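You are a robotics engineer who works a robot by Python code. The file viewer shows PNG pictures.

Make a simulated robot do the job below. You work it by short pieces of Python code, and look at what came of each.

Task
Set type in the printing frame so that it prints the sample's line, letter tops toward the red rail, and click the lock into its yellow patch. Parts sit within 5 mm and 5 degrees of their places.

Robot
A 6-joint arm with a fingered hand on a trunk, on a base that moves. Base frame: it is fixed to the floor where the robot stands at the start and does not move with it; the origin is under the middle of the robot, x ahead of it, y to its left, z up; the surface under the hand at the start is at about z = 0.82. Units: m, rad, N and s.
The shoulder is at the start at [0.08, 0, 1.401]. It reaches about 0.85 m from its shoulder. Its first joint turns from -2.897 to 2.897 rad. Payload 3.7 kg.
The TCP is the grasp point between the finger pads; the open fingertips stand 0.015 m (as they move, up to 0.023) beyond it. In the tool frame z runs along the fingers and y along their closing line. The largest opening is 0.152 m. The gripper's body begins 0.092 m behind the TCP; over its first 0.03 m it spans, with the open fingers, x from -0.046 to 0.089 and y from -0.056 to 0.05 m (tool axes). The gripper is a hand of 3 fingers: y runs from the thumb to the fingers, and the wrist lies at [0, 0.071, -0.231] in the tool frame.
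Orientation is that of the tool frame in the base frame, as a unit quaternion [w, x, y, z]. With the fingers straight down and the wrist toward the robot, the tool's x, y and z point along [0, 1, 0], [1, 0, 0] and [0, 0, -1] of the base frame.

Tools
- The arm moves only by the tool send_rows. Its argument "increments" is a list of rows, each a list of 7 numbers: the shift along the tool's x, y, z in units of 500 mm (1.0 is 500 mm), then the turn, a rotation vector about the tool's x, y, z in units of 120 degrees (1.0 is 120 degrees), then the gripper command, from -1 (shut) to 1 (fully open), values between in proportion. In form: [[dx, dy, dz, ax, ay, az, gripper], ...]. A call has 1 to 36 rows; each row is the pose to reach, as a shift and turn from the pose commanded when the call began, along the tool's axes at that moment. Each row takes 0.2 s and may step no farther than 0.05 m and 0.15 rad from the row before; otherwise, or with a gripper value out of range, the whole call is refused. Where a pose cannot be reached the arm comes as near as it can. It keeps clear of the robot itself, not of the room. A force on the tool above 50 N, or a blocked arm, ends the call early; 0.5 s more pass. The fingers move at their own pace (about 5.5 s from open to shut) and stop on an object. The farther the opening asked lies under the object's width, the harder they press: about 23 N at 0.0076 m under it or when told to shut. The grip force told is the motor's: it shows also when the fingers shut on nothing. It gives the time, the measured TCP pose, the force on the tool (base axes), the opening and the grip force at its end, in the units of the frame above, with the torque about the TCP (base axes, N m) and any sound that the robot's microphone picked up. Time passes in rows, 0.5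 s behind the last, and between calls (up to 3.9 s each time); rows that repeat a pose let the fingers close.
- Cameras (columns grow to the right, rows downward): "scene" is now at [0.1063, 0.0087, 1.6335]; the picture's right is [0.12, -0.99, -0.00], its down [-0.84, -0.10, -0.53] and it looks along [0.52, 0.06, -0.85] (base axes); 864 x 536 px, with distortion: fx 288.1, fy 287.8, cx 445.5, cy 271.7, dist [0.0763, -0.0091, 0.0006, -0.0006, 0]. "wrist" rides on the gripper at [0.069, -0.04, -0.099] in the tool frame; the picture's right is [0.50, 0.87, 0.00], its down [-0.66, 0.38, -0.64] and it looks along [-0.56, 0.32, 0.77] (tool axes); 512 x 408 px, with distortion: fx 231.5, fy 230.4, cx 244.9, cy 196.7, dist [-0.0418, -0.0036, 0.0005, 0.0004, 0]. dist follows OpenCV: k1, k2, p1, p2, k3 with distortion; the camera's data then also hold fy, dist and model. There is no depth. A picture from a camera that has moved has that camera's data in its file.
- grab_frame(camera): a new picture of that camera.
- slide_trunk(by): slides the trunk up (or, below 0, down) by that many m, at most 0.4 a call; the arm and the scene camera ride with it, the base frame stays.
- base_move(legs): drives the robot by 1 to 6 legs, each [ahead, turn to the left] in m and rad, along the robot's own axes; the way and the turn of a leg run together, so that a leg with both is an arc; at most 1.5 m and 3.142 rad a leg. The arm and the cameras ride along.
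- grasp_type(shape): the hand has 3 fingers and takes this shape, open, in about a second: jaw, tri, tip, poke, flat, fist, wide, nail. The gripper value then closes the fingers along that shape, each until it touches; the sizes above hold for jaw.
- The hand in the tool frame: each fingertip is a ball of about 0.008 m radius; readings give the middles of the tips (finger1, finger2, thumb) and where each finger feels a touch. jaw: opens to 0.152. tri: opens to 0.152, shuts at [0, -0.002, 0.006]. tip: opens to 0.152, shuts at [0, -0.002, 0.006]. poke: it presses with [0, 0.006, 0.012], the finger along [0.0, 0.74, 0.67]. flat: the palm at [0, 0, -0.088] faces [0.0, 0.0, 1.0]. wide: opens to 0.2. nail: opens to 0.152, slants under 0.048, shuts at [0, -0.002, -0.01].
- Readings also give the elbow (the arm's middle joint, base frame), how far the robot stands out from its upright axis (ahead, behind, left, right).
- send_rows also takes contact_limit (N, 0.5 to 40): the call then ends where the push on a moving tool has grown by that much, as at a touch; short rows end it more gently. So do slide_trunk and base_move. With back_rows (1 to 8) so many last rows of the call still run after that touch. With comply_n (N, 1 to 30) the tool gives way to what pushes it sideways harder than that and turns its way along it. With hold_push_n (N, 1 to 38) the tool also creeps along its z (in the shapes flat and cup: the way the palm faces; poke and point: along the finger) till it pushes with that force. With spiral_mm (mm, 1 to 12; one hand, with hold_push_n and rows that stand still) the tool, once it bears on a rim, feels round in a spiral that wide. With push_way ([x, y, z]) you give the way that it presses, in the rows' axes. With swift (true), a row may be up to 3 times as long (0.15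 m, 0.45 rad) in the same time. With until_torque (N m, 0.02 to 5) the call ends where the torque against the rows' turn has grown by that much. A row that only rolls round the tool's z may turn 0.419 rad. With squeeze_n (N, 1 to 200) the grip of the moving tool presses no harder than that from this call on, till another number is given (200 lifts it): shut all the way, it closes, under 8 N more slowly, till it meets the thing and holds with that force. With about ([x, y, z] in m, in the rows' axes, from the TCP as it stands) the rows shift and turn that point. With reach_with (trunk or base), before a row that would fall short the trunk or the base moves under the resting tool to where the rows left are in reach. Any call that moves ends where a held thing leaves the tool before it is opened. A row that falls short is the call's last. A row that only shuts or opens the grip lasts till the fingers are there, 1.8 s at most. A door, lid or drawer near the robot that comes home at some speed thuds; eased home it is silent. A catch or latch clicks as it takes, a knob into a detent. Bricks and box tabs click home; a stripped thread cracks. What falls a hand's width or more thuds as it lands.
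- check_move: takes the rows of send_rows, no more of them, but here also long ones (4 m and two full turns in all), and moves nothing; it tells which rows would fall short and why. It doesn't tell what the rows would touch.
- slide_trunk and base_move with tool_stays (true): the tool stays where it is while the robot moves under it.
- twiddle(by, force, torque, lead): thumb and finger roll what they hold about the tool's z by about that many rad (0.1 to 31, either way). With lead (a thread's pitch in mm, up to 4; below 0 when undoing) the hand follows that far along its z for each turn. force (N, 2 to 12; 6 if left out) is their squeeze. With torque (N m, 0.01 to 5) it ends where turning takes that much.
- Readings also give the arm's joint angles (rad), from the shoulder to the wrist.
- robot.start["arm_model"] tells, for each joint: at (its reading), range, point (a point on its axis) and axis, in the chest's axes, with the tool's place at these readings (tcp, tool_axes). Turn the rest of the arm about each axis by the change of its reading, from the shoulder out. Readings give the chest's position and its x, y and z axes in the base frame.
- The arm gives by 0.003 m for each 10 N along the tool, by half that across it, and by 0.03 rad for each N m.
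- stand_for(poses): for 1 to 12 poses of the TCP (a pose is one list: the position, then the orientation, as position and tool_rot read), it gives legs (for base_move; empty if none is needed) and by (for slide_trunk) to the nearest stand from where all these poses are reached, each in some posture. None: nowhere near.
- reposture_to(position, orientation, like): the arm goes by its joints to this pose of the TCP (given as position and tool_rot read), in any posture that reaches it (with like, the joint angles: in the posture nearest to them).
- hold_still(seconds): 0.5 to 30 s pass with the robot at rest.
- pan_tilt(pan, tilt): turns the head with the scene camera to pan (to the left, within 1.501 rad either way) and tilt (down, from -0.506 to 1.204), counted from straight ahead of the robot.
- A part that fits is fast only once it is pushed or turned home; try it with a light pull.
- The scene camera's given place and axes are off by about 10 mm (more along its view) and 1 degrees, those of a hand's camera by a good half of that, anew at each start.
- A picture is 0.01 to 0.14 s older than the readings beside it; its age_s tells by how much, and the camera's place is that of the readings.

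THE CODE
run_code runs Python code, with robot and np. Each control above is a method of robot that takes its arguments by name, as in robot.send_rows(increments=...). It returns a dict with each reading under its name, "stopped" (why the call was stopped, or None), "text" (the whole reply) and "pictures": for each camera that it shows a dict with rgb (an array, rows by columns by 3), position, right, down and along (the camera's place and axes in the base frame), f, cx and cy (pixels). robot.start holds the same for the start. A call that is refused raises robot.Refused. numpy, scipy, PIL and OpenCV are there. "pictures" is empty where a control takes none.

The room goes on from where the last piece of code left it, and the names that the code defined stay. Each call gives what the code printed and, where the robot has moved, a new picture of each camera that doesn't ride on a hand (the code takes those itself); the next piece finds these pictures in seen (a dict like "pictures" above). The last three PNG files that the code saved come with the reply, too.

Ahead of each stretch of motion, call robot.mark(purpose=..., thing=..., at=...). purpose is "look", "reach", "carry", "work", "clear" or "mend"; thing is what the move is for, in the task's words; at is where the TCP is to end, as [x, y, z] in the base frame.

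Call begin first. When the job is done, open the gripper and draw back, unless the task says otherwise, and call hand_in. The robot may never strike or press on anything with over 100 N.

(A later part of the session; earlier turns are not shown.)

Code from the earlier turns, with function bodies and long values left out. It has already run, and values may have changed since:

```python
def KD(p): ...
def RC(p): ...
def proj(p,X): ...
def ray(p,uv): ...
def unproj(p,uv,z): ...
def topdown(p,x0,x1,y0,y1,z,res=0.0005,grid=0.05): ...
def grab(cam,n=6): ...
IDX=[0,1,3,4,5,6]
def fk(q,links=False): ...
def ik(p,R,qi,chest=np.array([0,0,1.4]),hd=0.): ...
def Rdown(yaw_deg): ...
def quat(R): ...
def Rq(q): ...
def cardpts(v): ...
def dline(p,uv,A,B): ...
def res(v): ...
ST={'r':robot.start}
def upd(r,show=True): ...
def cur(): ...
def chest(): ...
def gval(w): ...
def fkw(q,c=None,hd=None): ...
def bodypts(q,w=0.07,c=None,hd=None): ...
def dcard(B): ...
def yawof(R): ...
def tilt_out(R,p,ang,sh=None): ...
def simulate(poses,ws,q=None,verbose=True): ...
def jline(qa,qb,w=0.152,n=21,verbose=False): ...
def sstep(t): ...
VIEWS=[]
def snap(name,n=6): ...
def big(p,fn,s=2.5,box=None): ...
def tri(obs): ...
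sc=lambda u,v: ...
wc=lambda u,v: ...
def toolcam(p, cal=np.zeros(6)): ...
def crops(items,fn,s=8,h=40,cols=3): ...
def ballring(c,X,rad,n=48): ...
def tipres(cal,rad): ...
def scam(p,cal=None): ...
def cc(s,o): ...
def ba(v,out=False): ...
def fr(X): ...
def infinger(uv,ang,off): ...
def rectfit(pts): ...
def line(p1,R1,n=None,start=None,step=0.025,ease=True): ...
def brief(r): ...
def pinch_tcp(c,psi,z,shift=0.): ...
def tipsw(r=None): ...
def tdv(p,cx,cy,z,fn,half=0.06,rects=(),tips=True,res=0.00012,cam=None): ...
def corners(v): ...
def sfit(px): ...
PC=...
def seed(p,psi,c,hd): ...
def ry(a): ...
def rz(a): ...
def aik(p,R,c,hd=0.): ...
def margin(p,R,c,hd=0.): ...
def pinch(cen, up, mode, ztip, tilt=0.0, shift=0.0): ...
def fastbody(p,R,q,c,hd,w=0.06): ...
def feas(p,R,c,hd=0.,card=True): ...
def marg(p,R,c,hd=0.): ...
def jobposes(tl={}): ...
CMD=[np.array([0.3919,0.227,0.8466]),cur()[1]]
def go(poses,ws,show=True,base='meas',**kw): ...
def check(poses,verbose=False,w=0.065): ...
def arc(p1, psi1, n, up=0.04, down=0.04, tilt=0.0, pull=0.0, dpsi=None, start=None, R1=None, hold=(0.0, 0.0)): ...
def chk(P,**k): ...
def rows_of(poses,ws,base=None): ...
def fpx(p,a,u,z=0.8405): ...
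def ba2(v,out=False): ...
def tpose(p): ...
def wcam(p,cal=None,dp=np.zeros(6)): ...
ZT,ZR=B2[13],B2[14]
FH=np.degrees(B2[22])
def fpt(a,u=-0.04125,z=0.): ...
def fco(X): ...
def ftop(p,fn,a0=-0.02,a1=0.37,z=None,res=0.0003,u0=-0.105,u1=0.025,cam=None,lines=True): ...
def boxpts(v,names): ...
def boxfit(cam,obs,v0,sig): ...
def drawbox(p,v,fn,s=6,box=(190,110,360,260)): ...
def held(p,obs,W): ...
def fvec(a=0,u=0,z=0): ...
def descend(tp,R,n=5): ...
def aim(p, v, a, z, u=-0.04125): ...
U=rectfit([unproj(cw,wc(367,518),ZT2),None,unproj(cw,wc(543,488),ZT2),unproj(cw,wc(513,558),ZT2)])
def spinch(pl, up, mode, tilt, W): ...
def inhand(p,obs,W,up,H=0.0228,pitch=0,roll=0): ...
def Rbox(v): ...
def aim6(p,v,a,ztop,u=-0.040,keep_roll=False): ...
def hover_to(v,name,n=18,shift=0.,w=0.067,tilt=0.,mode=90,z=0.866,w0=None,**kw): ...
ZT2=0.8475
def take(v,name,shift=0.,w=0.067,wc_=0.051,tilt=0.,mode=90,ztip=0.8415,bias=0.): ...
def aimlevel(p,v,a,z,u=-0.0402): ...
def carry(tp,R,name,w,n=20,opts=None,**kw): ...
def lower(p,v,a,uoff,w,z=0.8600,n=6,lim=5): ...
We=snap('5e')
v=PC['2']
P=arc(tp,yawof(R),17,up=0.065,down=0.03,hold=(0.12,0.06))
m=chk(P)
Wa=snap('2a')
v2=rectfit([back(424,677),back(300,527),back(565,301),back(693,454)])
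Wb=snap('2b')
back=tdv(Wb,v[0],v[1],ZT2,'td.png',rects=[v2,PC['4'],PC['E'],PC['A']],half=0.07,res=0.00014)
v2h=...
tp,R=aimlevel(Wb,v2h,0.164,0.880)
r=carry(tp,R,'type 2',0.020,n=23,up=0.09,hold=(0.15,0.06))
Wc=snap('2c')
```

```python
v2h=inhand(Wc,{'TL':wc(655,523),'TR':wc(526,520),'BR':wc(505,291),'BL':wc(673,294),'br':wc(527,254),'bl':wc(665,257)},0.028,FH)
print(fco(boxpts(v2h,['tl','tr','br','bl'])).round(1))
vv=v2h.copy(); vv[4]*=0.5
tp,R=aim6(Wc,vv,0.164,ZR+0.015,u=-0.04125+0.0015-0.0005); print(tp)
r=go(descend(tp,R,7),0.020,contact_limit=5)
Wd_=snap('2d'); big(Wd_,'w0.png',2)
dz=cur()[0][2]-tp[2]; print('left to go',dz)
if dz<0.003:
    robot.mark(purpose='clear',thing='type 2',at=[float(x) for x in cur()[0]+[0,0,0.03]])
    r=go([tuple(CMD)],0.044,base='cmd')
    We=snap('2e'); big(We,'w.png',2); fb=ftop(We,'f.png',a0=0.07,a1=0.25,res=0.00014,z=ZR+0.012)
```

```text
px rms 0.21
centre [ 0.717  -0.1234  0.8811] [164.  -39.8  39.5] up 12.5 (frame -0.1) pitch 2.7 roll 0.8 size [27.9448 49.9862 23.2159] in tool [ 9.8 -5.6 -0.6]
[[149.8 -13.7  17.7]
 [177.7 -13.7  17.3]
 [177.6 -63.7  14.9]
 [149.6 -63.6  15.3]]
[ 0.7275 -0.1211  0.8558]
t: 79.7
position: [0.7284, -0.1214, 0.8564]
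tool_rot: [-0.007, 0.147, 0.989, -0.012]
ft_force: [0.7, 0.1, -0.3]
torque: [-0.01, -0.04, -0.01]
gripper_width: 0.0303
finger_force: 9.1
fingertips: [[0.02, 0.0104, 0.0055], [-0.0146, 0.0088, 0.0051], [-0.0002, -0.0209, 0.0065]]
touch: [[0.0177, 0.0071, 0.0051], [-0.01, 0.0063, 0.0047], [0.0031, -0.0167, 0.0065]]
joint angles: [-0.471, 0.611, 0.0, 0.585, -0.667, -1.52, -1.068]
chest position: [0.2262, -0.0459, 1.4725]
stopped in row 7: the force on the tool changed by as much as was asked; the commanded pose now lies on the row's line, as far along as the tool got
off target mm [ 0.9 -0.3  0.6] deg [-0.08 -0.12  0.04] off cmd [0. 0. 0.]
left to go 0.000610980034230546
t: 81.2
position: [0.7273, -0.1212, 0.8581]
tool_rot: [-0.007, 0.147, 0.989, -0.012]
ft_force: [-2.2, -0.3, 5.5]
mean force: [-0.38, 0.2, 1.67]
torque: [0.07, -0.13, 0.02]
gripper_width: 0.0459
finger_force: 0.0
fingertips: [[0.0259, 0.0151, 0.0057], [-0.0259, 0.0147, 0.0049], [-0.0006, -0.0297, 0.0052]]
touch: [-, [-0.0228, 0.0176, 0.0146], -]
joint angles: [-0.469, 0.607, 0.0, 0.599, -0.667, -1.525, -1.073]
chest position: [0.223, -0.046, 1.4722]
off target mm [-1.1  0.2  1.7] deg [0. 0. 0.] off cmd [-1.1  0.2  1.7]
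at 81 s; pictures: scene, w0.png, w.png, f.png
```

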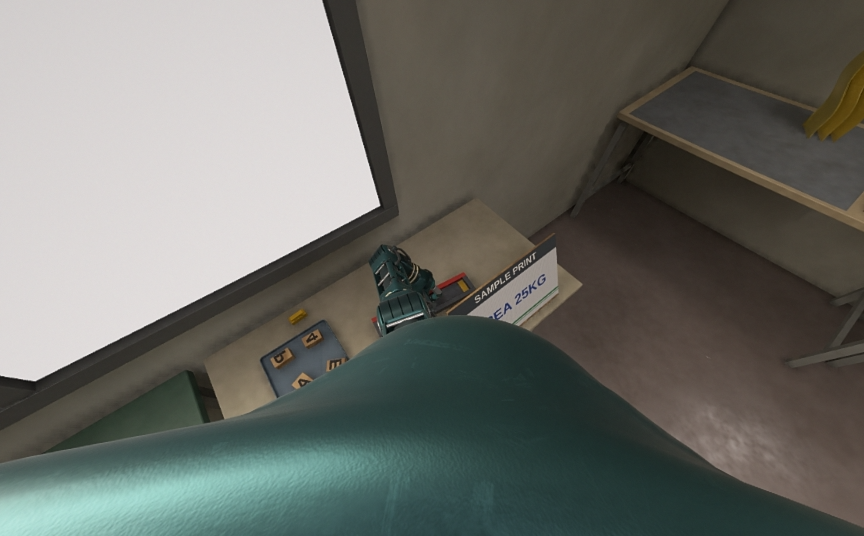

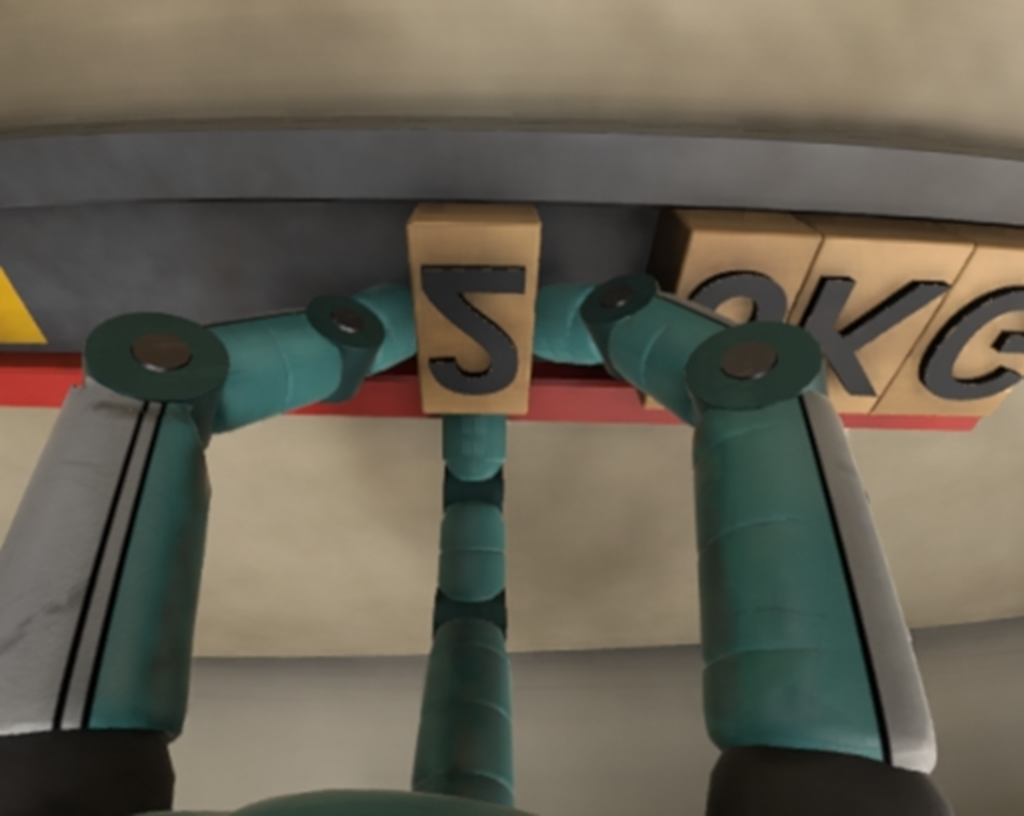

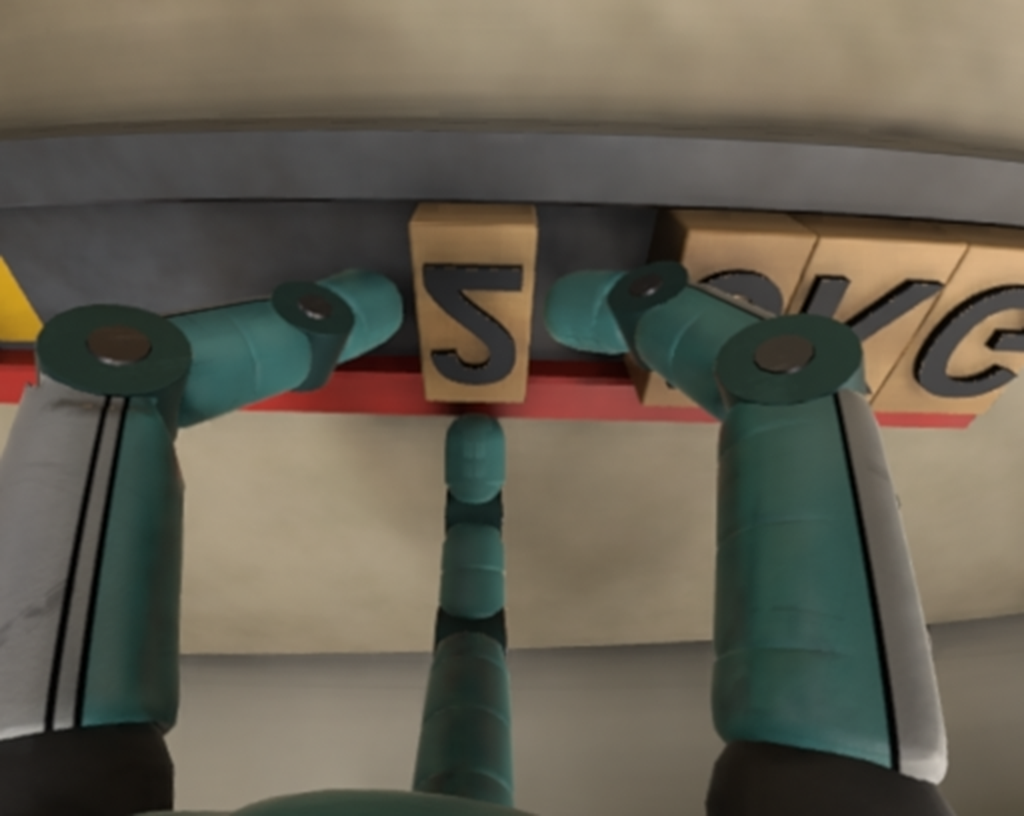

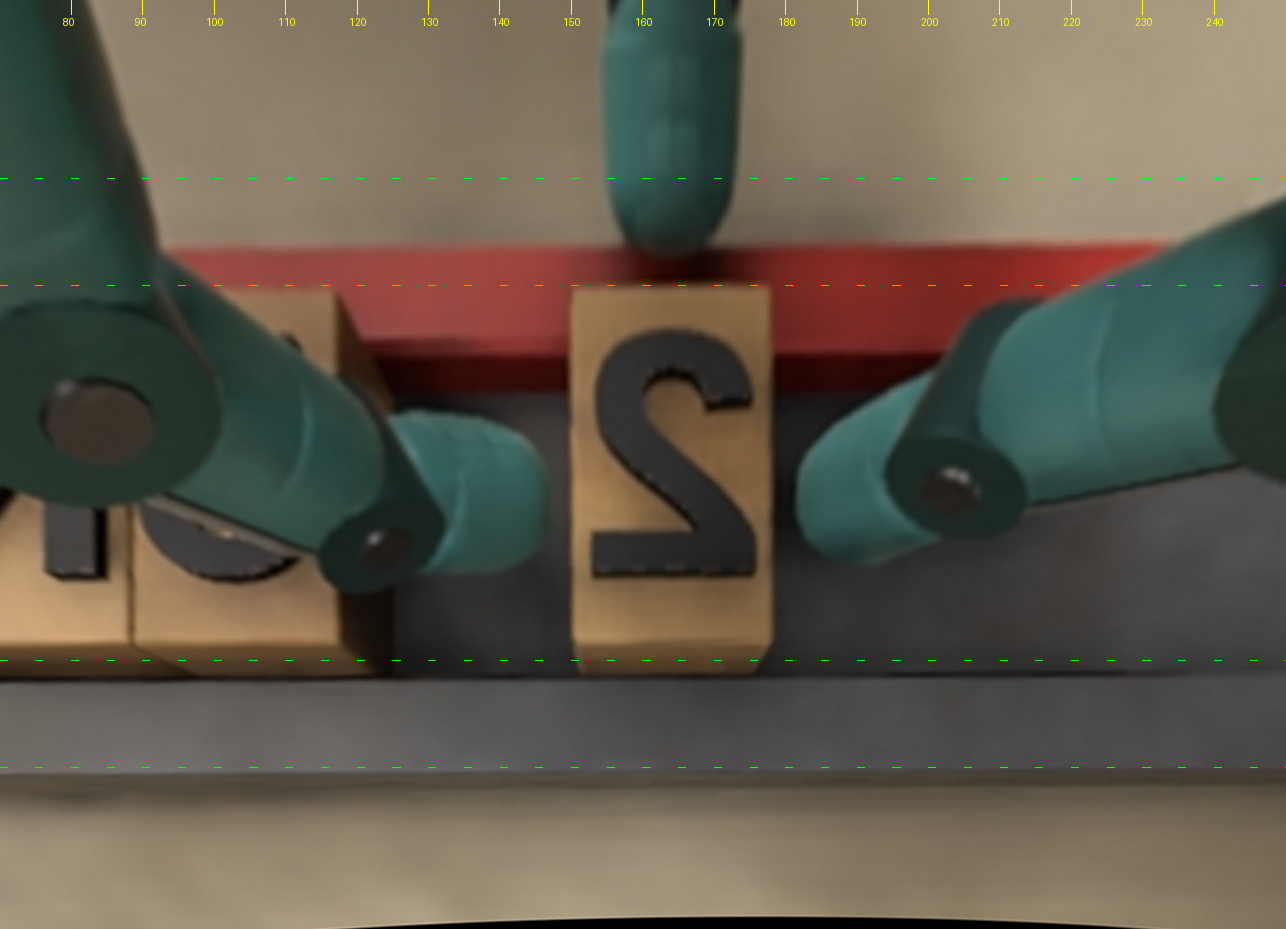

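```python
VI={p['name']:p for p in VIEWS}
for nm,obs in [('near right',[('w5',wc(859,96)),('k3',wc(432,580)),('2a',wc(836,727)),('w4',wc(933,122))]),('near left',[('w5',wc(812,20)),('k3',wc(421,609)),('2a',wc(812,742)),('k1',wc(333,603))]),('far right',[('k3',wc(288,548)),('2a',wc(724,696))]),('far left',[('k3',wc(291,583)),('2a',wc(715,717))])]:
    print(nm,tri([(wcam(VI[k]),uv) for k,uv in obs]))
cw=wcam(VI['k3'])
vB=rectfit([unproj(cw,wc(*uv),0.8465) for uv in [(291,583),(288,548),(432,580),(421,609)]]); print(vB,U)
c,hd=chest()
for dy in (0,5,8):
    for tl in (0,5):
        p,R=pinch(vB,vB[2]+dy,90,0.842,tl); q,sl=aik(p,R,c,hd); print(dy,tl,q[IDX].round(2),round(sl,3),'thumb',p+R@[0,-0.042,0.006],p+R@[0,-0.026,0.003])
for nm,ps in [('pick',spinch(np.r_[vB[:2],0.842],vB[2],120,0,0.017)),('put',spinch(fpt(0.218,z=0.852),FH,120,0,0.017))]:
    print(nm,marg(*ps,c,hd).round(1))
back=tdv(VI['w5'],0.49,0.24,0.8465,'td.png',rects=[vB,U],half=0.07,res=0.0002,tips=False); back=tdv(VI['k3'],0.49,0.24,0.8465,'td2.png',rects=[vB,U],half=0.07,res=0.0002,tips=False)
```

```text
near right (array([0.4655, 0.2571, 0.8438]), [array([ 0.5, -0.1]), array([-0.9,  0.2]), array([ 1.1, -0.2]), array([-1.9, -1.4])])
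near left (array([0.4611, 0.2733, 0.8445]), [array([ 0.8, -1.5]), array([ 0.3, -0.1]), array([0. , 1.1]), array([ 0.7, -1.2])])
far right (array([0.5133, 0.2798, 0.839 ]), [array([-0.2,  0.4]), array([ 0.1, -0.4])])
far left (array([0.5067, 0.291 , 0.8429]), [array([ 0.4, -1. ]), array([-0.2,  1. ])])
[ 0.4867  0.2701 19.0142  0.0187  0.0487] [ 0.4766  0.2152 15.1456  0.034   0.0494]
0 0 [-1.57  0.49  0.79 -0.46 -1.81 -0.73] 0.023 thumb [0.5066 0.2125 0.8428] [0.5014 0.2276 0.8458]
0 5 [-1.6   0.6   0.56 -0.49 -1.78 -0.66] 0.008 thumb [0.5065 0.2127 0.8481] [0.5012 0.2281 0.8497]
5 0 [-1.57  0.48  0.82 -0.5  -1.78 -0.81] 0.025 thumb [0.5116 0.2144 0.8428] [0.5051 0.229  0.8458]
5 5 [-1.61  0.57  0.62 -0.54 -1.77 -0.74] 0.011 thumb [0.5114 0.2147 0.8481] [0.5049 0.2295 0.8497]
8 0 [-1.58  0.47  0.83 -0.53 -1.77 -0.85] 0.026 thumb [0.5145 0.2158 0.8428] [0.5072 0.23   0.8458]
8 5 [-1.61  0.55  0.65 -0.56 -1.76 -0.78] 0.013 thumb [0.5143 0.2161 0.8481] [0.507  0.2305 0.8497]
pick [ 3.8  6.  23.5  8.5  9.9]
put [ 6.9 17.4  9.3  7.1  0.7]
at 81 s; pictures: td.png, td2.png
```

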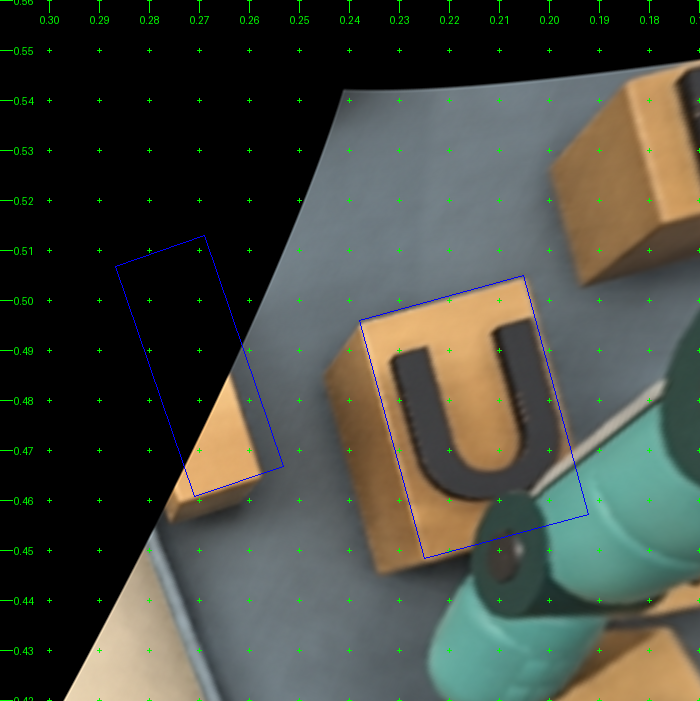

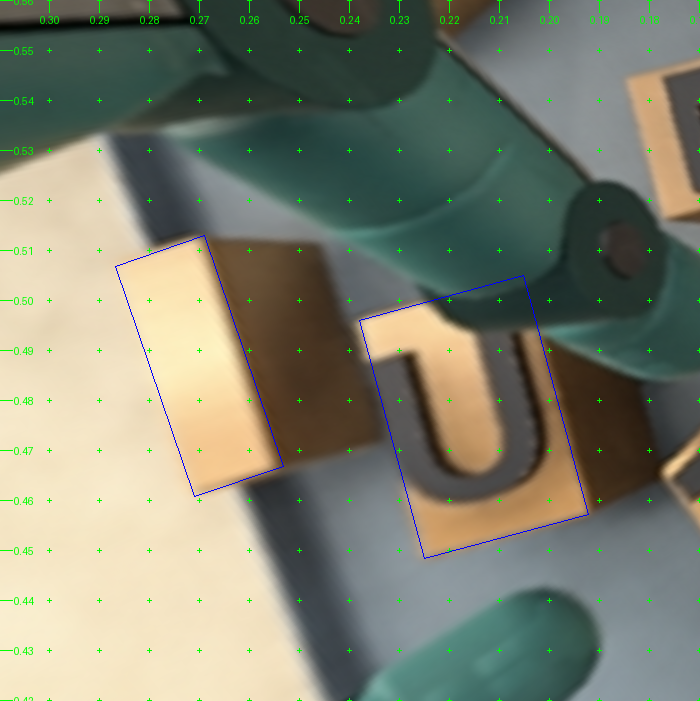

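```python
vB=np.array([0.487,0.2735,18.5,0.017,0.05]); vBo=vB+[0,0,7,0,0]
tp,R=pinch(vBo,vBo[2],90,0.865)
for tl in (0,6): print(chk(arc(tp,yawof(R),19,up=0.065,down=0.035,hold=(0.12,0.06),tilt=tl)))
r=hover_to(vBo,'blank space',19,z=0.865,w0=0.044,tilt=4)
Wa=snap('_a'); big(Wa,'w.png',2.5); back=tdv(Wa,0.49,0.255,0.8445,'td.png',rects=[vB,U],half=0.07,res=0.00014)
```

```text
{'slack': 14.0, 'q6': 0.01, 'q7': 1.75, 'q2': 0.24, 'card': 62.0, 'dq': 0.12}
{'slack': 14.0, 'q6': 0.03, 'q7': 1.77, 'q2': 0.17, 'card': 61.0, 'dq': 0.14}
{'slack': 14.0, 'q6': -0.01, 'q7': 1.75, 'q2': 0.26, 'card': 62.0, 'dq': 0.12} top 0.902
NOT SENT: would fall short: row 13 (row 13: joint 5 at its end (1 is at the shoulder); short by 0.024 m and 0.035 rad; another posture of the arm reaches the last pose; with reach_with the robot looks for a place from which the rows are in reach)
fingertips at the last pose, as now bent (base frame): [[0.464, 0.258, 0.867], [0.511, 0.28, 0.867], [0.507, 0.228, 0.87]]
Traceback (most recent call last):
  File "code56", line 5, in <module>
    r=hover_to(vBo,'blank space',19,z=0.865,w0=0.044,tilt=4)
  File "code47", line 9, in hover_to
    return go(P,[w0]*3+[w]*(n-3),base='cmd')
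  File "code26", line 5, in go
    if not c.startswith('every'): print('NOT SENT:',c); raise RuntimeError('short')
                                                        ^^^^^^^^^^^^^^^^^^^^^^^^^^^
RuntimeError: short
at 81 s; pictures: scene
```

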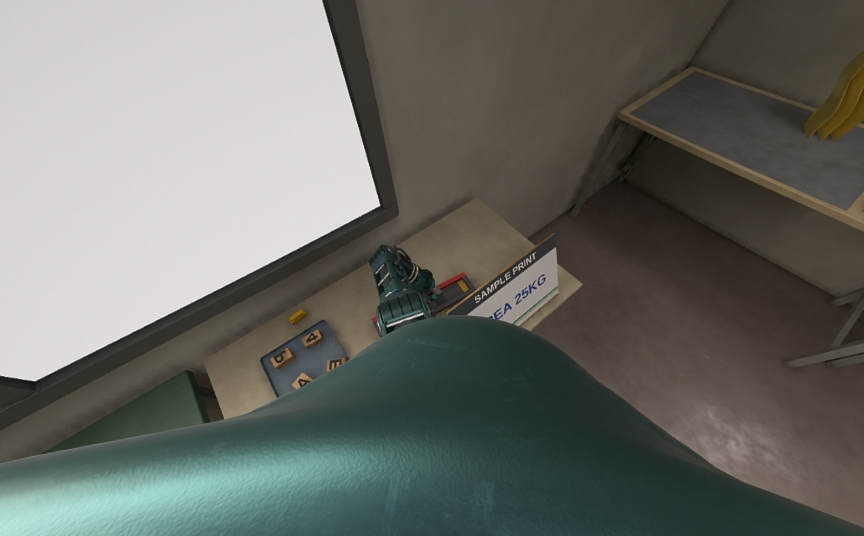

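```python
def plan(tp,R,n,mincard=35,**a):
    cands=[]
    for pull in (0,-0.02,-0.04,-0.06,-0.08):
        for tl in (0,5,10):
            P=arc(tp,yawof(R),n,R1=R,tilt=tl,pull=pull,**a); m=chk(P)
            sc_=min(m['q6']/0.05,m['slack']/8,m['card']/mincard,m['q7']/0.08,1)-0.5*abs(pull)-0.002*tl; cands.append((sc_,pull,tl,m,P))
    b=max(cands,key=lambda c:c[0]); print(b[1:4],'top',round(float(max(p[2] for p,_ in b[4])),3)); assert b[3]['card']>=22 and b[3]['q6']>0 and b[3]['slack']>1; return b[4]
def hover_to(v,name,n=18,shift=0.,w=0.067,ptilt=0.,mode=90,z=0.866,w0=None,**kw):
    tp,R=pinch(v,v[2],mode,z,ptilt,shift)
    a=dict(up=0.065,down=0.035,hold=(0.12,0.06)); a.update(kw); P=plan(tp,R,n,**a)
    robot.mark(purpose='reach',thing=name,at=[float(tp[0]),float(tp[1]),float(tp[2]-z+0.842)])
    w0=ST['r']['gripper_width'] if w0 is None else w0
    return go(P,[w0]*3+[w]*(n-3),base='cmd')
def carry(tp,R,name,w,n=20,**kw):
    a=dict(up=0.09,down=0.03,hold=(0.15,0.06)); a.update(kw); P=plan(tp,R,n,**a)
    robot.mark(purpose='carry',thing=name,at=[float(tp[0]),float(tp[1]),float(tp[2]-0.021)])
    return go(P,w,base='cmd')
r=hover_to(vBo,'blank space',19,z=0.865,w0=0.044)
Wa=snap('_a'); big(Wa,'w.png',2.5); back=tdv(Wa,0.49,0.255,0.8445,'td.png',rects=[vB,U],half=0.07,res=0.00014)
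```

```text
(0, 10, {'slack': 14.0, 'q6': 0.05, 'q7': 1.78, 'q2': 0.12, 'card': 61.0, 'dq': 0.15}) top 0.902
t: 85.5
position: [0.4922, 0.2546, 0.8728]
tool_rot: [-0.003, -0.221, 0.975, 0.001]
ft_force: [-0.2, 0.2, 0.1]
torque: [0.02, 0.02, 0.0]
gripper_width: 0.0674
finger_force: 0.1
fingertips: [[0.0348, 0.0205, 0.0057], [-0.0354, 0.0213, 0.0066], [0.0005, -0.0413, 0.0062]]
joint angles: [-1.583, 0.436, 0.0, 0.981, -0.524, -1.885, -0.887]
chest position: [0.226, -0.0463, 1.4739]
off target mm [-3.  -1.8  1. ] deg [0.04 0.36 0.04] off cmd [-3.  -1.8  1. ]
at 85 s; pictures: scene, w.png, td.png
```

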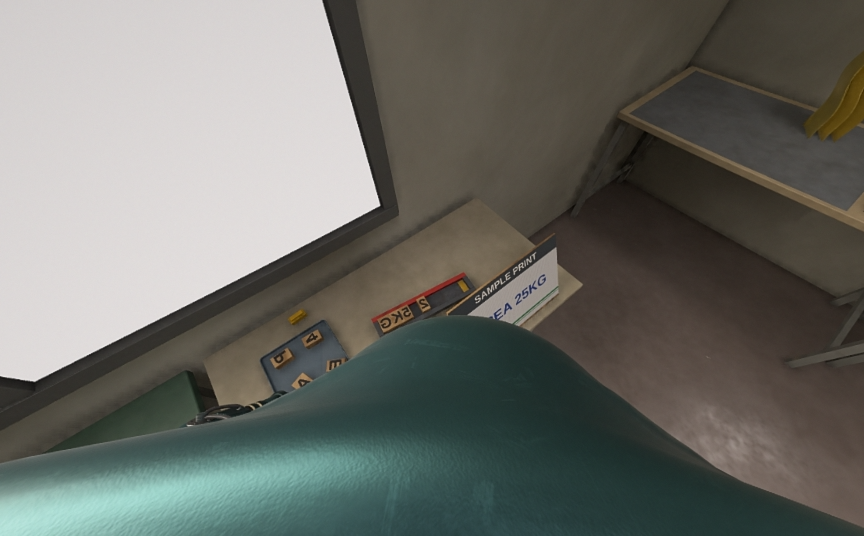

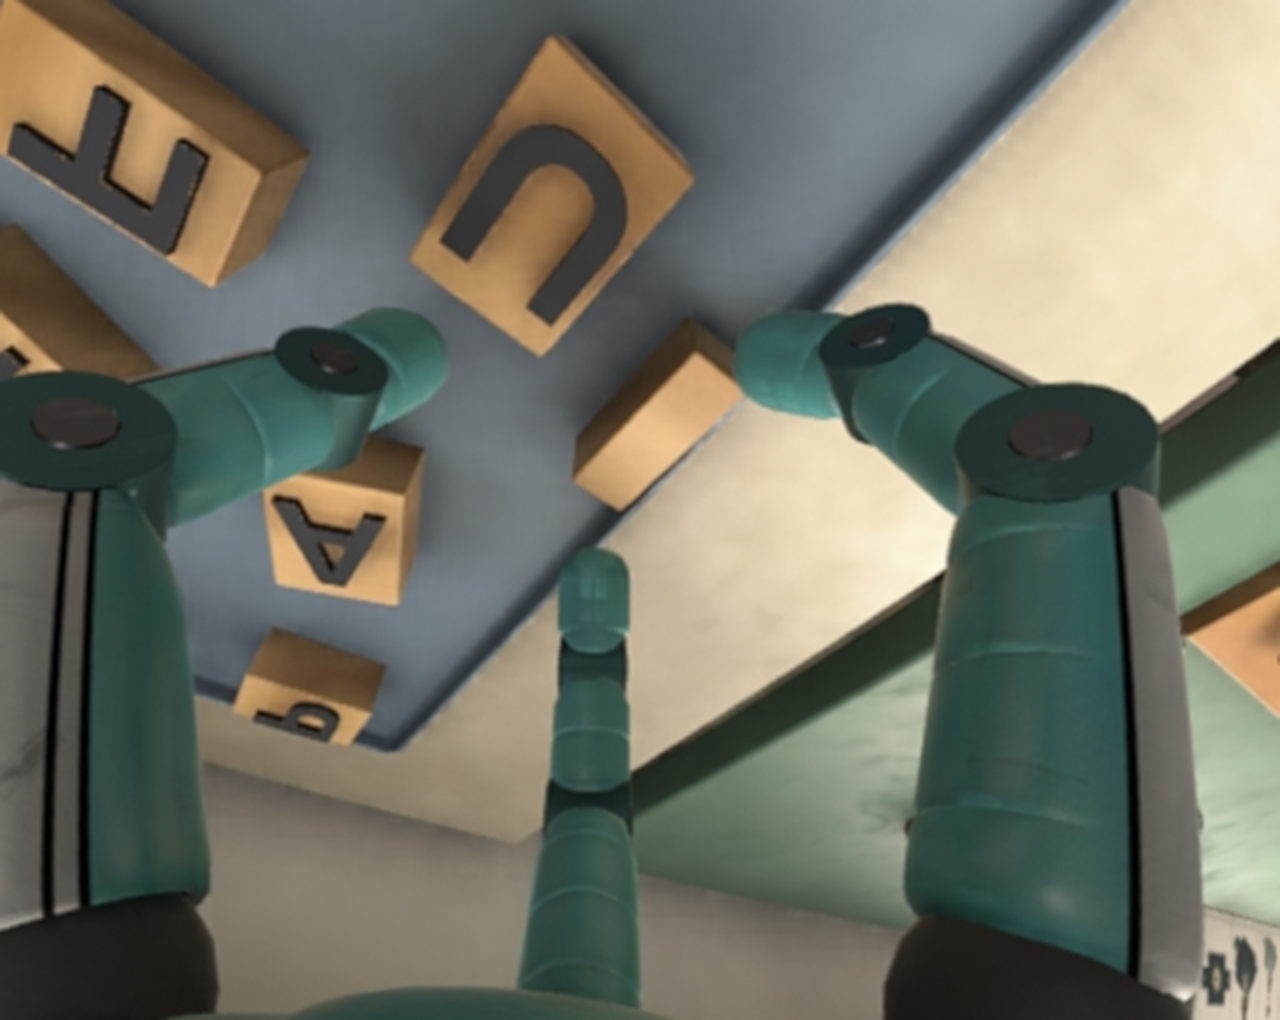

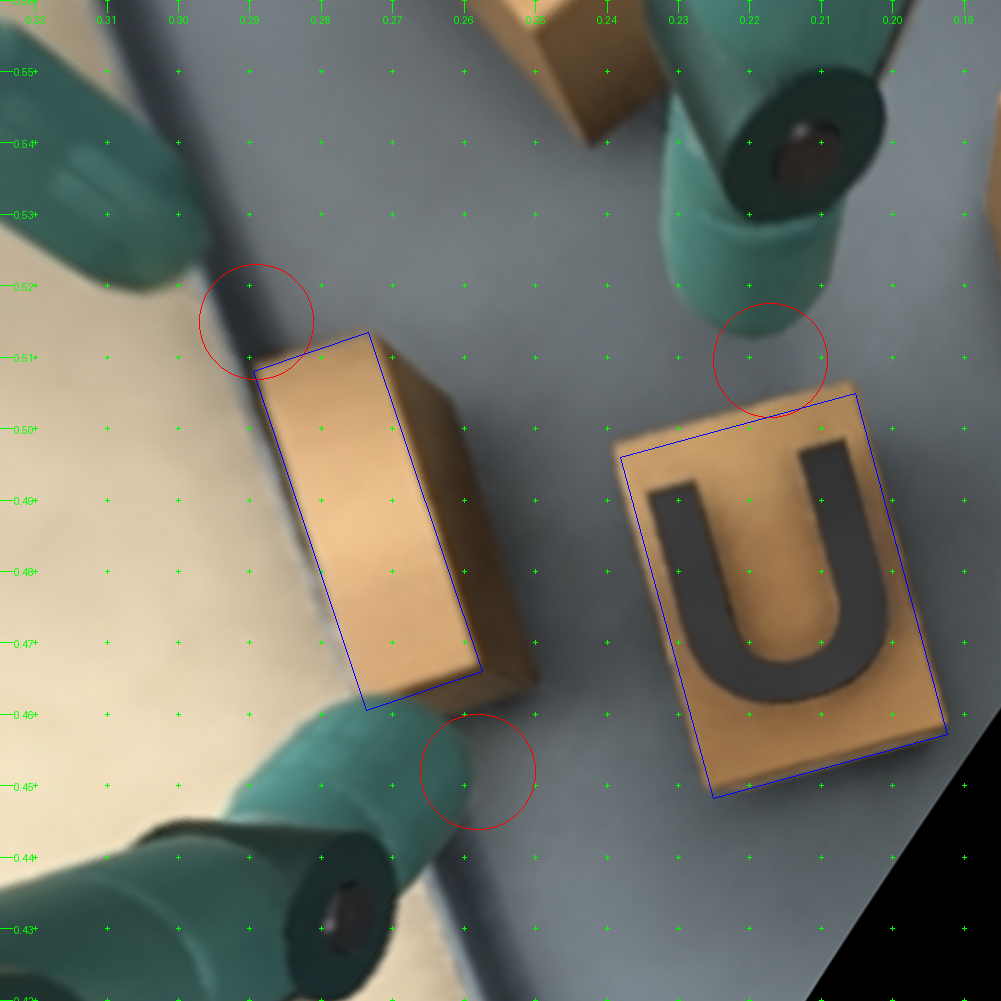

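```python
vB=rectfit([back(252,364),back(368,329),back(478,663),None]); print(vB)
cw=wcam(Wa); U=rectfit([unproj(cw,wc(*uv),ZT2-0.001) for uv in [(541,359),(409,259),(552,41),(693,183)]]); print('U',U); PC['U']=U
PC['A']=rectfit([unproj(cw,wc(398,605),ZT2-0.001),unproj(cw,wc(275,584),ZT2-0.001),None,unproj(cw,wc(406,493),ZT2-0.001)]); print('A',PC['A'])
print(tpose(Wa)[0]-cur()[0])
def take(v,name,shift=0.,w=0.067,wc_=0.051,tilt=0.,mode=90,ztip=0.842,bias=0.):
    tp,R=pinch(v,v[2],mode,ztip,tilt,shift); tp=tp+bias*np.array([np.cos(np.radians(v[2])),np.sin(np.radians(v[2])),0])
    tp[:2]+=(cur()[0]-tpose(VIEWS[-1])[0])[:2]
    r=go(descend(tp,R),w,contact_limit=4)
    if not r['stopped']: r=go([tuple(CMD)],wc_,squeeze_n=10,base='cmd')
    return snap(name)
vBo=np.array([0.4877,0.274,18.2+6.5,0.017,0.05])
Wb=take(vBo,'_b',ztip=0.8398)
big(Wb,'w.png',2.5); back=tdv(Wb,0.49,0.255,0.8445,'td.png',rects=[vB,U],half=0.07,res=0.00014)
```

```text
[ 0.488   0.2739 18.0762  0.017   0.0494]
U [ 0.4779  0.2161 14.9601  0.0341  0.0486]
A [ 0.5851  0.2511 40.5781  0.0393  0.0503]
[0.001  0.0002 0.0003]
t: 87.0
position: [0.4958, 0.256, 0.8451]
tool_rot: [0.002, -0.216, 0.976, -0.002]
ft_force: [0.2, 0.1, -0.2]
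torque: [-0.02, -0.03, 0.0]
gripper_width: 0.0674
finger_force: 0.0
fingertips: [[0.0348, 0.0205, 0.0057], [-0.0354, 0.0213, 0.0066], [0.0005, -0.0413, 0.0062]]
joint angles: [-1.583, 0.501, 0.0, 0.756, -0.508, -1.749, -0.796]
chest position: [0.226, -0.0458, 1.4739]
off target mm [ 1.2 -0.5 -1.5] deg [-0.17 -0.27  0.26] off cmd [-2.  -2.2 -0.5]
t: 88.5
position: [0.4957, 0.2556, 0.8451]
tool_rot: [0.002, -0.216, 0.976, -0.002]
ft_force: [-0.4, -0.3, 0.0]
mean force: [0.0, -0.03, 0.03]
torque: [0.0, -0.02, 0.02]
gripper_width: 0.053
finger_force: 7.9
fingertips: [[0.0318, 0.0178, 0.0052], [-0.0313, 0.0193, 0.0051], [0.0007, -0.026, 0.0024]]
touch: [[0.0254, 0.0166, 0.0045], [-0.0248, 0.0196, 0.0056], -]
joint angles: [-1.583, 0.499, 0.0, 0.757, -0.508, -1.751, -0.796]
chest position: [0.226, -0.0461, 1.4739]
off target mm [-2.1 -2.6 -0.5] deg [-0.14  0.09  0.3 ] off cmd [-2.1 -2.6 -0.5]
at 89 s; pictures: scene, w.png, td.png
```

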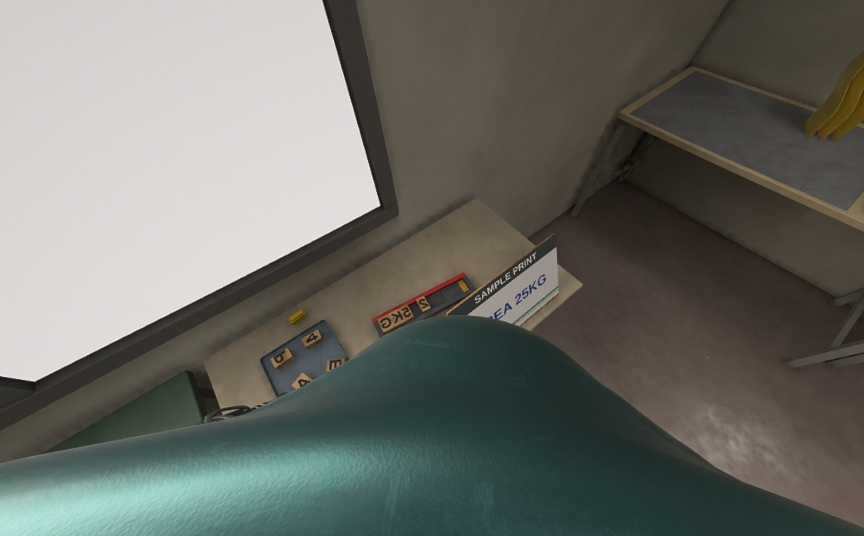

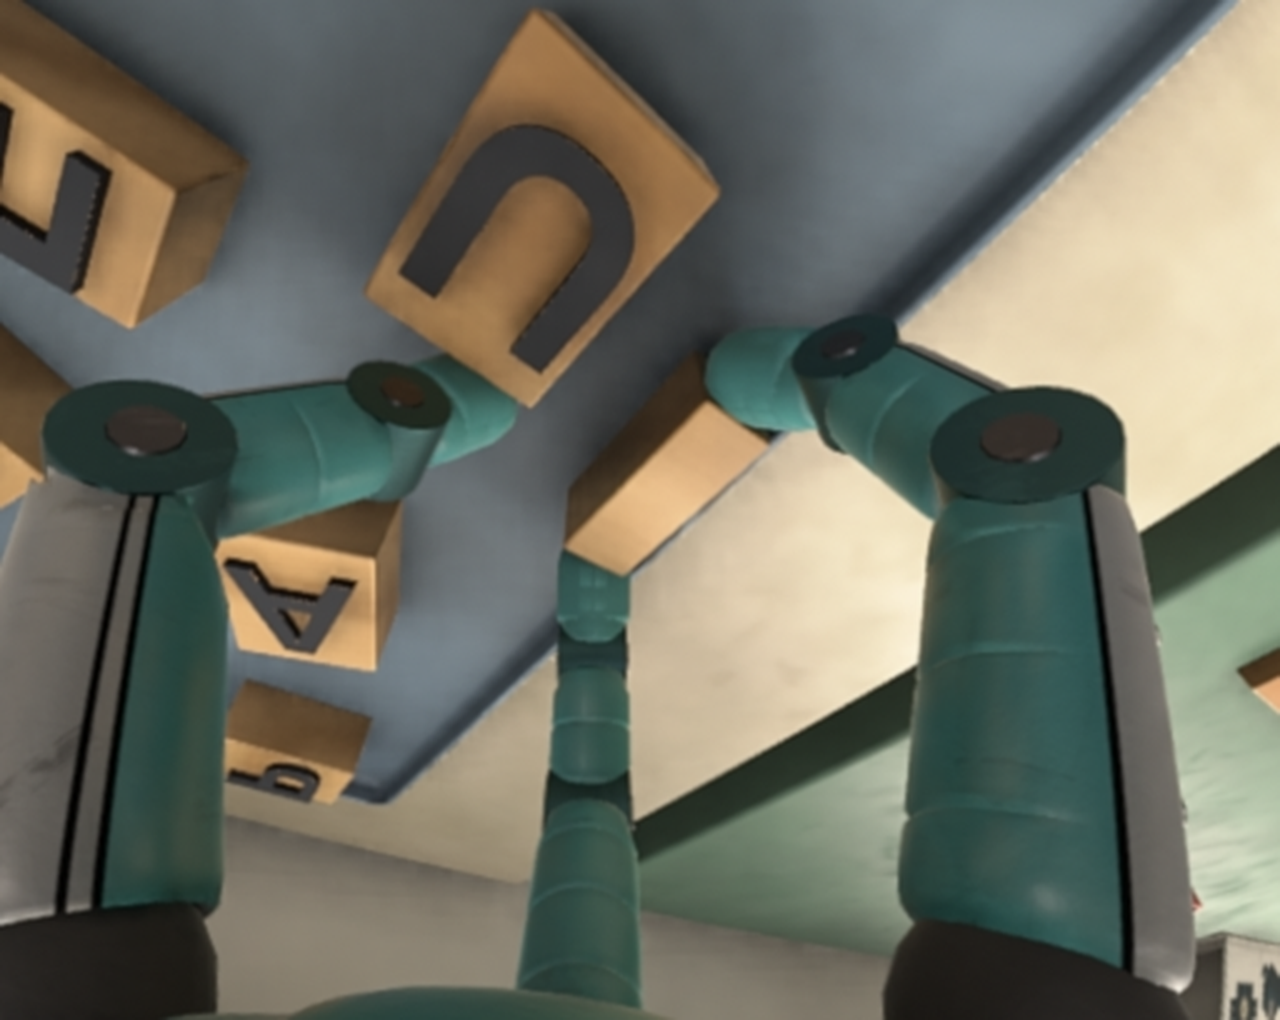

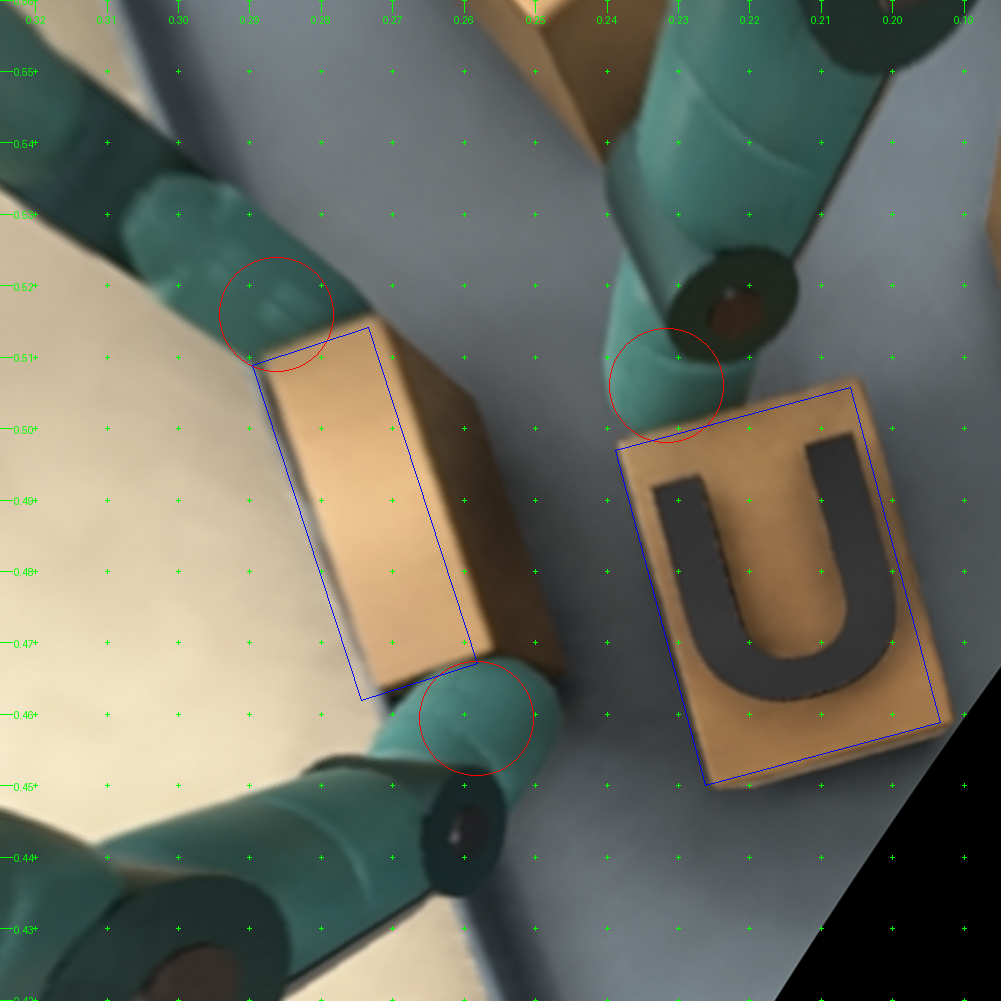

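```python
vBh=inhand(Wb,{'TL':wc(626,576),'TR':wc(564,545),'BR':wc(707,399),'BL':wc(771,442),'tr':wc(567,491)},0.017,18.5,H=0.0205)
tp,R=aimlevel(Wb,vBh,0.192,0.880)
r=carry(tp,R,'blank space',0.051,n=23,up=0.10,hold=(0.17,0.06))
Wc=snap('_c'); big(Wc,'w.png',2.5); fb=ftop(Wc,'f.png',a0=0.09,a1=0.27,res=0.00014)
```

```text
px rms 0.25
centre [0.4901 0.2738 0.8421] [-273.3 -174.3    0.5] up 18.9 (frame +6.3) pitch 1.1 roll -2.2 size [18.1029 49.9755 20.4836] in tool [-2.1 18.9  3.7]
(-0.04, 5, {'slack': 26.6, 'q6': 0.05, 'q7': 1.16, 'q2': 0.18, 'card': 51.0, 'dq': 0.1}) top 0.911
t: 93.5
position: [0.7274, -0.1697, 0.8802]
tool_rot: [-0.002, -0.164, 0.987, 0.001]
ft_force: [0.0, 0.0, 0.6]
torque: [0.02, 0.02, -0.01]
gripper_width: 0.0522
finger_force: 0.1
fingertips: [[0.0317, 0.0175, 0.0056], [-0.0311, 0.017, 0.0065], [0.0001, -0.0338, 0.0061]]
touch: [[0.0247, 0.0172, 0.0061], [-0.0248, 0.0182, 0.0056], -]
joint angles: [-0.344, 0.346, 0.0, 1.159, -0.668, -1.272, -1.838]
chest position: [0.2261, -0.0463, 1.4739]
off target mm [ 0.6 -0.3  0.2] deg [0.08 0.24 0.14] off cmd [ 0.6 -0.3  0.2]
at 93 s; pictures: scene, w.png, f.png
```

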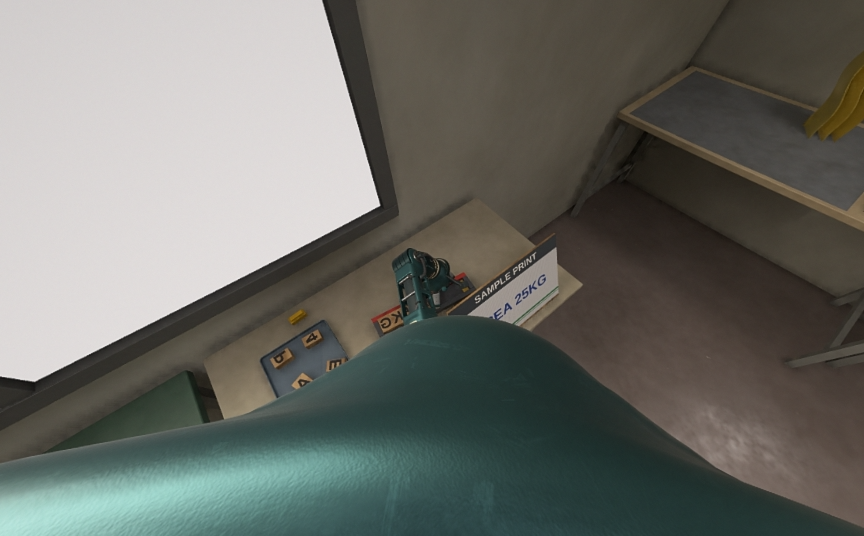

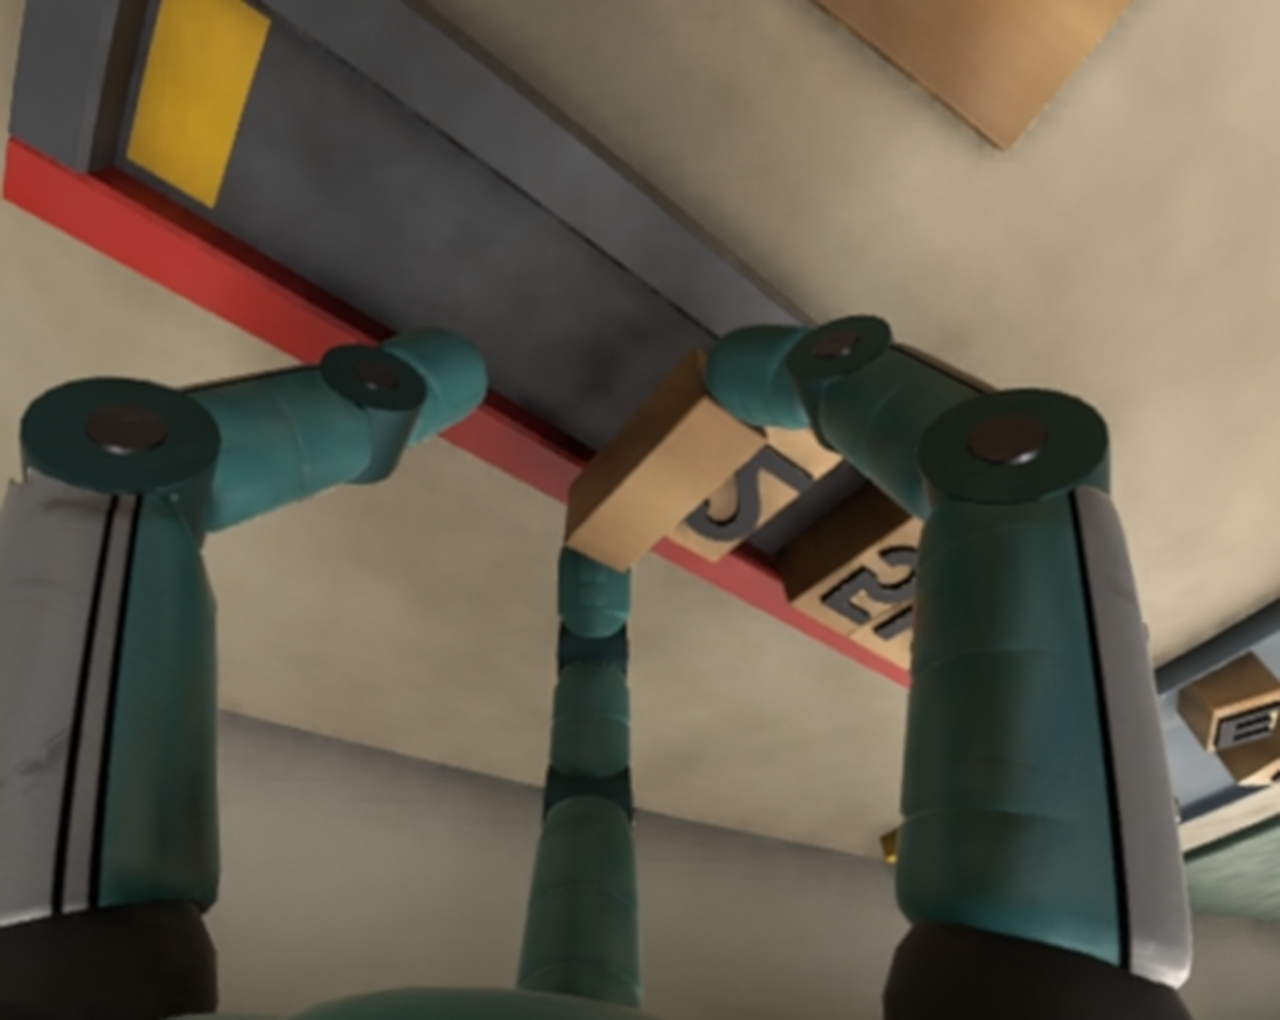

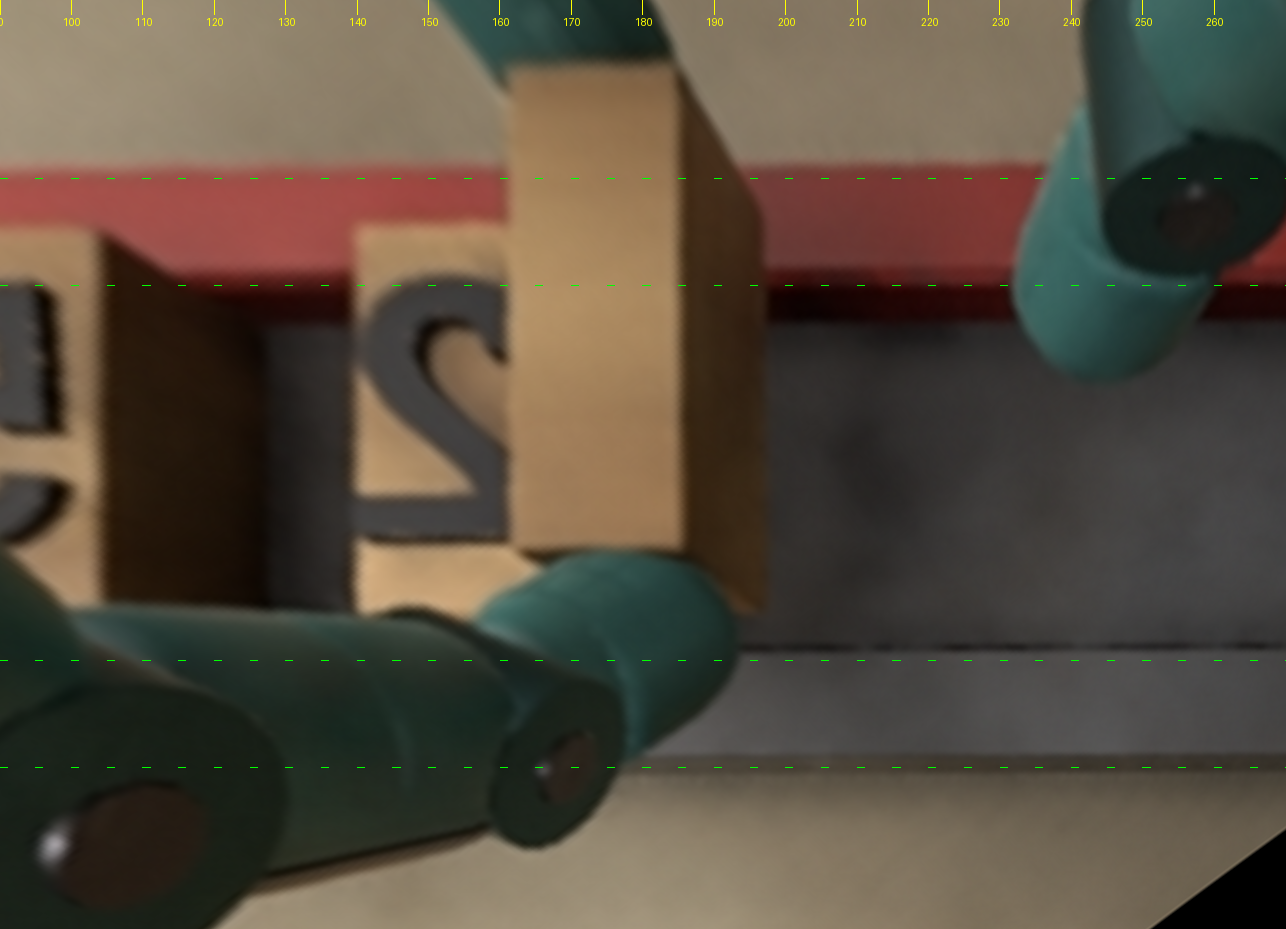

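```python
vBh=inhand(Wc,{'TL':wc(626,572),'TR':wc(564,541),'BR':wc(705,394),'BL':wc(770,437),'tr':wc(569,486),'br':wc(693,348)},0.0175,FH,H=0.0205)
print(fco(boxpts(vBh,['tl','tr','br','bl'])).round(1))
r=lower(Wc,vBh,0.191,1.9,0.051,z=0.8595)
if cur()[0][2]<0.862:
    p,R=CMD
    r=go([(p+fvec(-d,0,0),R) for d in (4,9,14,19,24,29,33,36,38)],0.051,base='cmd',contact_limit=3)
Wd_=snap('_d'); big(Wd_,'w.png',2); fb=ftop(Wd_,'f.png',a0=0.04,a1=0.22,res=0.00014,z=ZR+0.012)
```

```text
px rms 0.29
centre [ 0.7236 -0.1516  0.8757] [192.9 -39.6  34.1] up 13.2 (frame +0.5) pitch 0.5 roll -0.7 size [18.0883 49.9813 20.6567] in tool [-1.8 18.6  4.8]
[[183.9 -14.5  13.5]
 [202.  -14.3  13.7]
 [202.4 -64.3  13.3]
 [184.3 -64.5  13.1]]
shift [ -2.1  -0.1 -20.7] turn -0.5
t: 95.1
position: [0.7272, -0.1687, 0.8589]
tool_rot: [-0.003, -0.16, 0.987, 0.001]
ft_force: [0.8, 0.9, 0.8]
torque: [0.06, -0.02, -0.02]
gripper_width: 0.0522
finger_force: 0.1
fingertips: [[0.0299, 0.0166, 0.0064], [-0.0311, 0.017, 0.0065], [0.0001, -0.0338, 0.0061]]
touch: [[0.0246, 0.0166, 0.006], [-0.0262, 0.0177, 0.0074], -]
joint angles: [-0.351, 0.365, 0.0, 1.045, -0.691, -1.208, -1.763]
chest position: [0.2265, -0.0462, 1.4739]
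off target mm [ 0.3 -1.  -0.6] deg [-0.02  0.11  0.07] off cmd [ 0.8 -1.3 -0.4]
t: 97.4
position: [0.7191, -0.131, 0.8588]
tool_rot: [-0.001, -0.16, 0.987, 0.001]
ft_force: [2.4, -0.6, -0.1]
torque: [-0.01, -0.04, -0.02]
gripper_width: 0.0519
finger_force: 0.0
fingertips: [[0.0299, 0.0166, 0.0064], [-0.0311, 0.017, 0.0065], [0.0001, -0.0338, 0.0061]]
touch: [[0.0252, 0.0164, 0.0063], [-0.026, 0.018, 0.0063], -]
joint angles: [-0.442, 0.33, 0.0, 1.1, -0.698, -1.281, -1.702]
chest position: [0.2264, -0.0463, 1.4739]
off target mm [ 1.  -0.7 -0.5] deg [0.09 0.13 0.22] off cmd [ 1.  -0.7 -0.5]
at 97 s; pictures: scene, w.png, f.png
```

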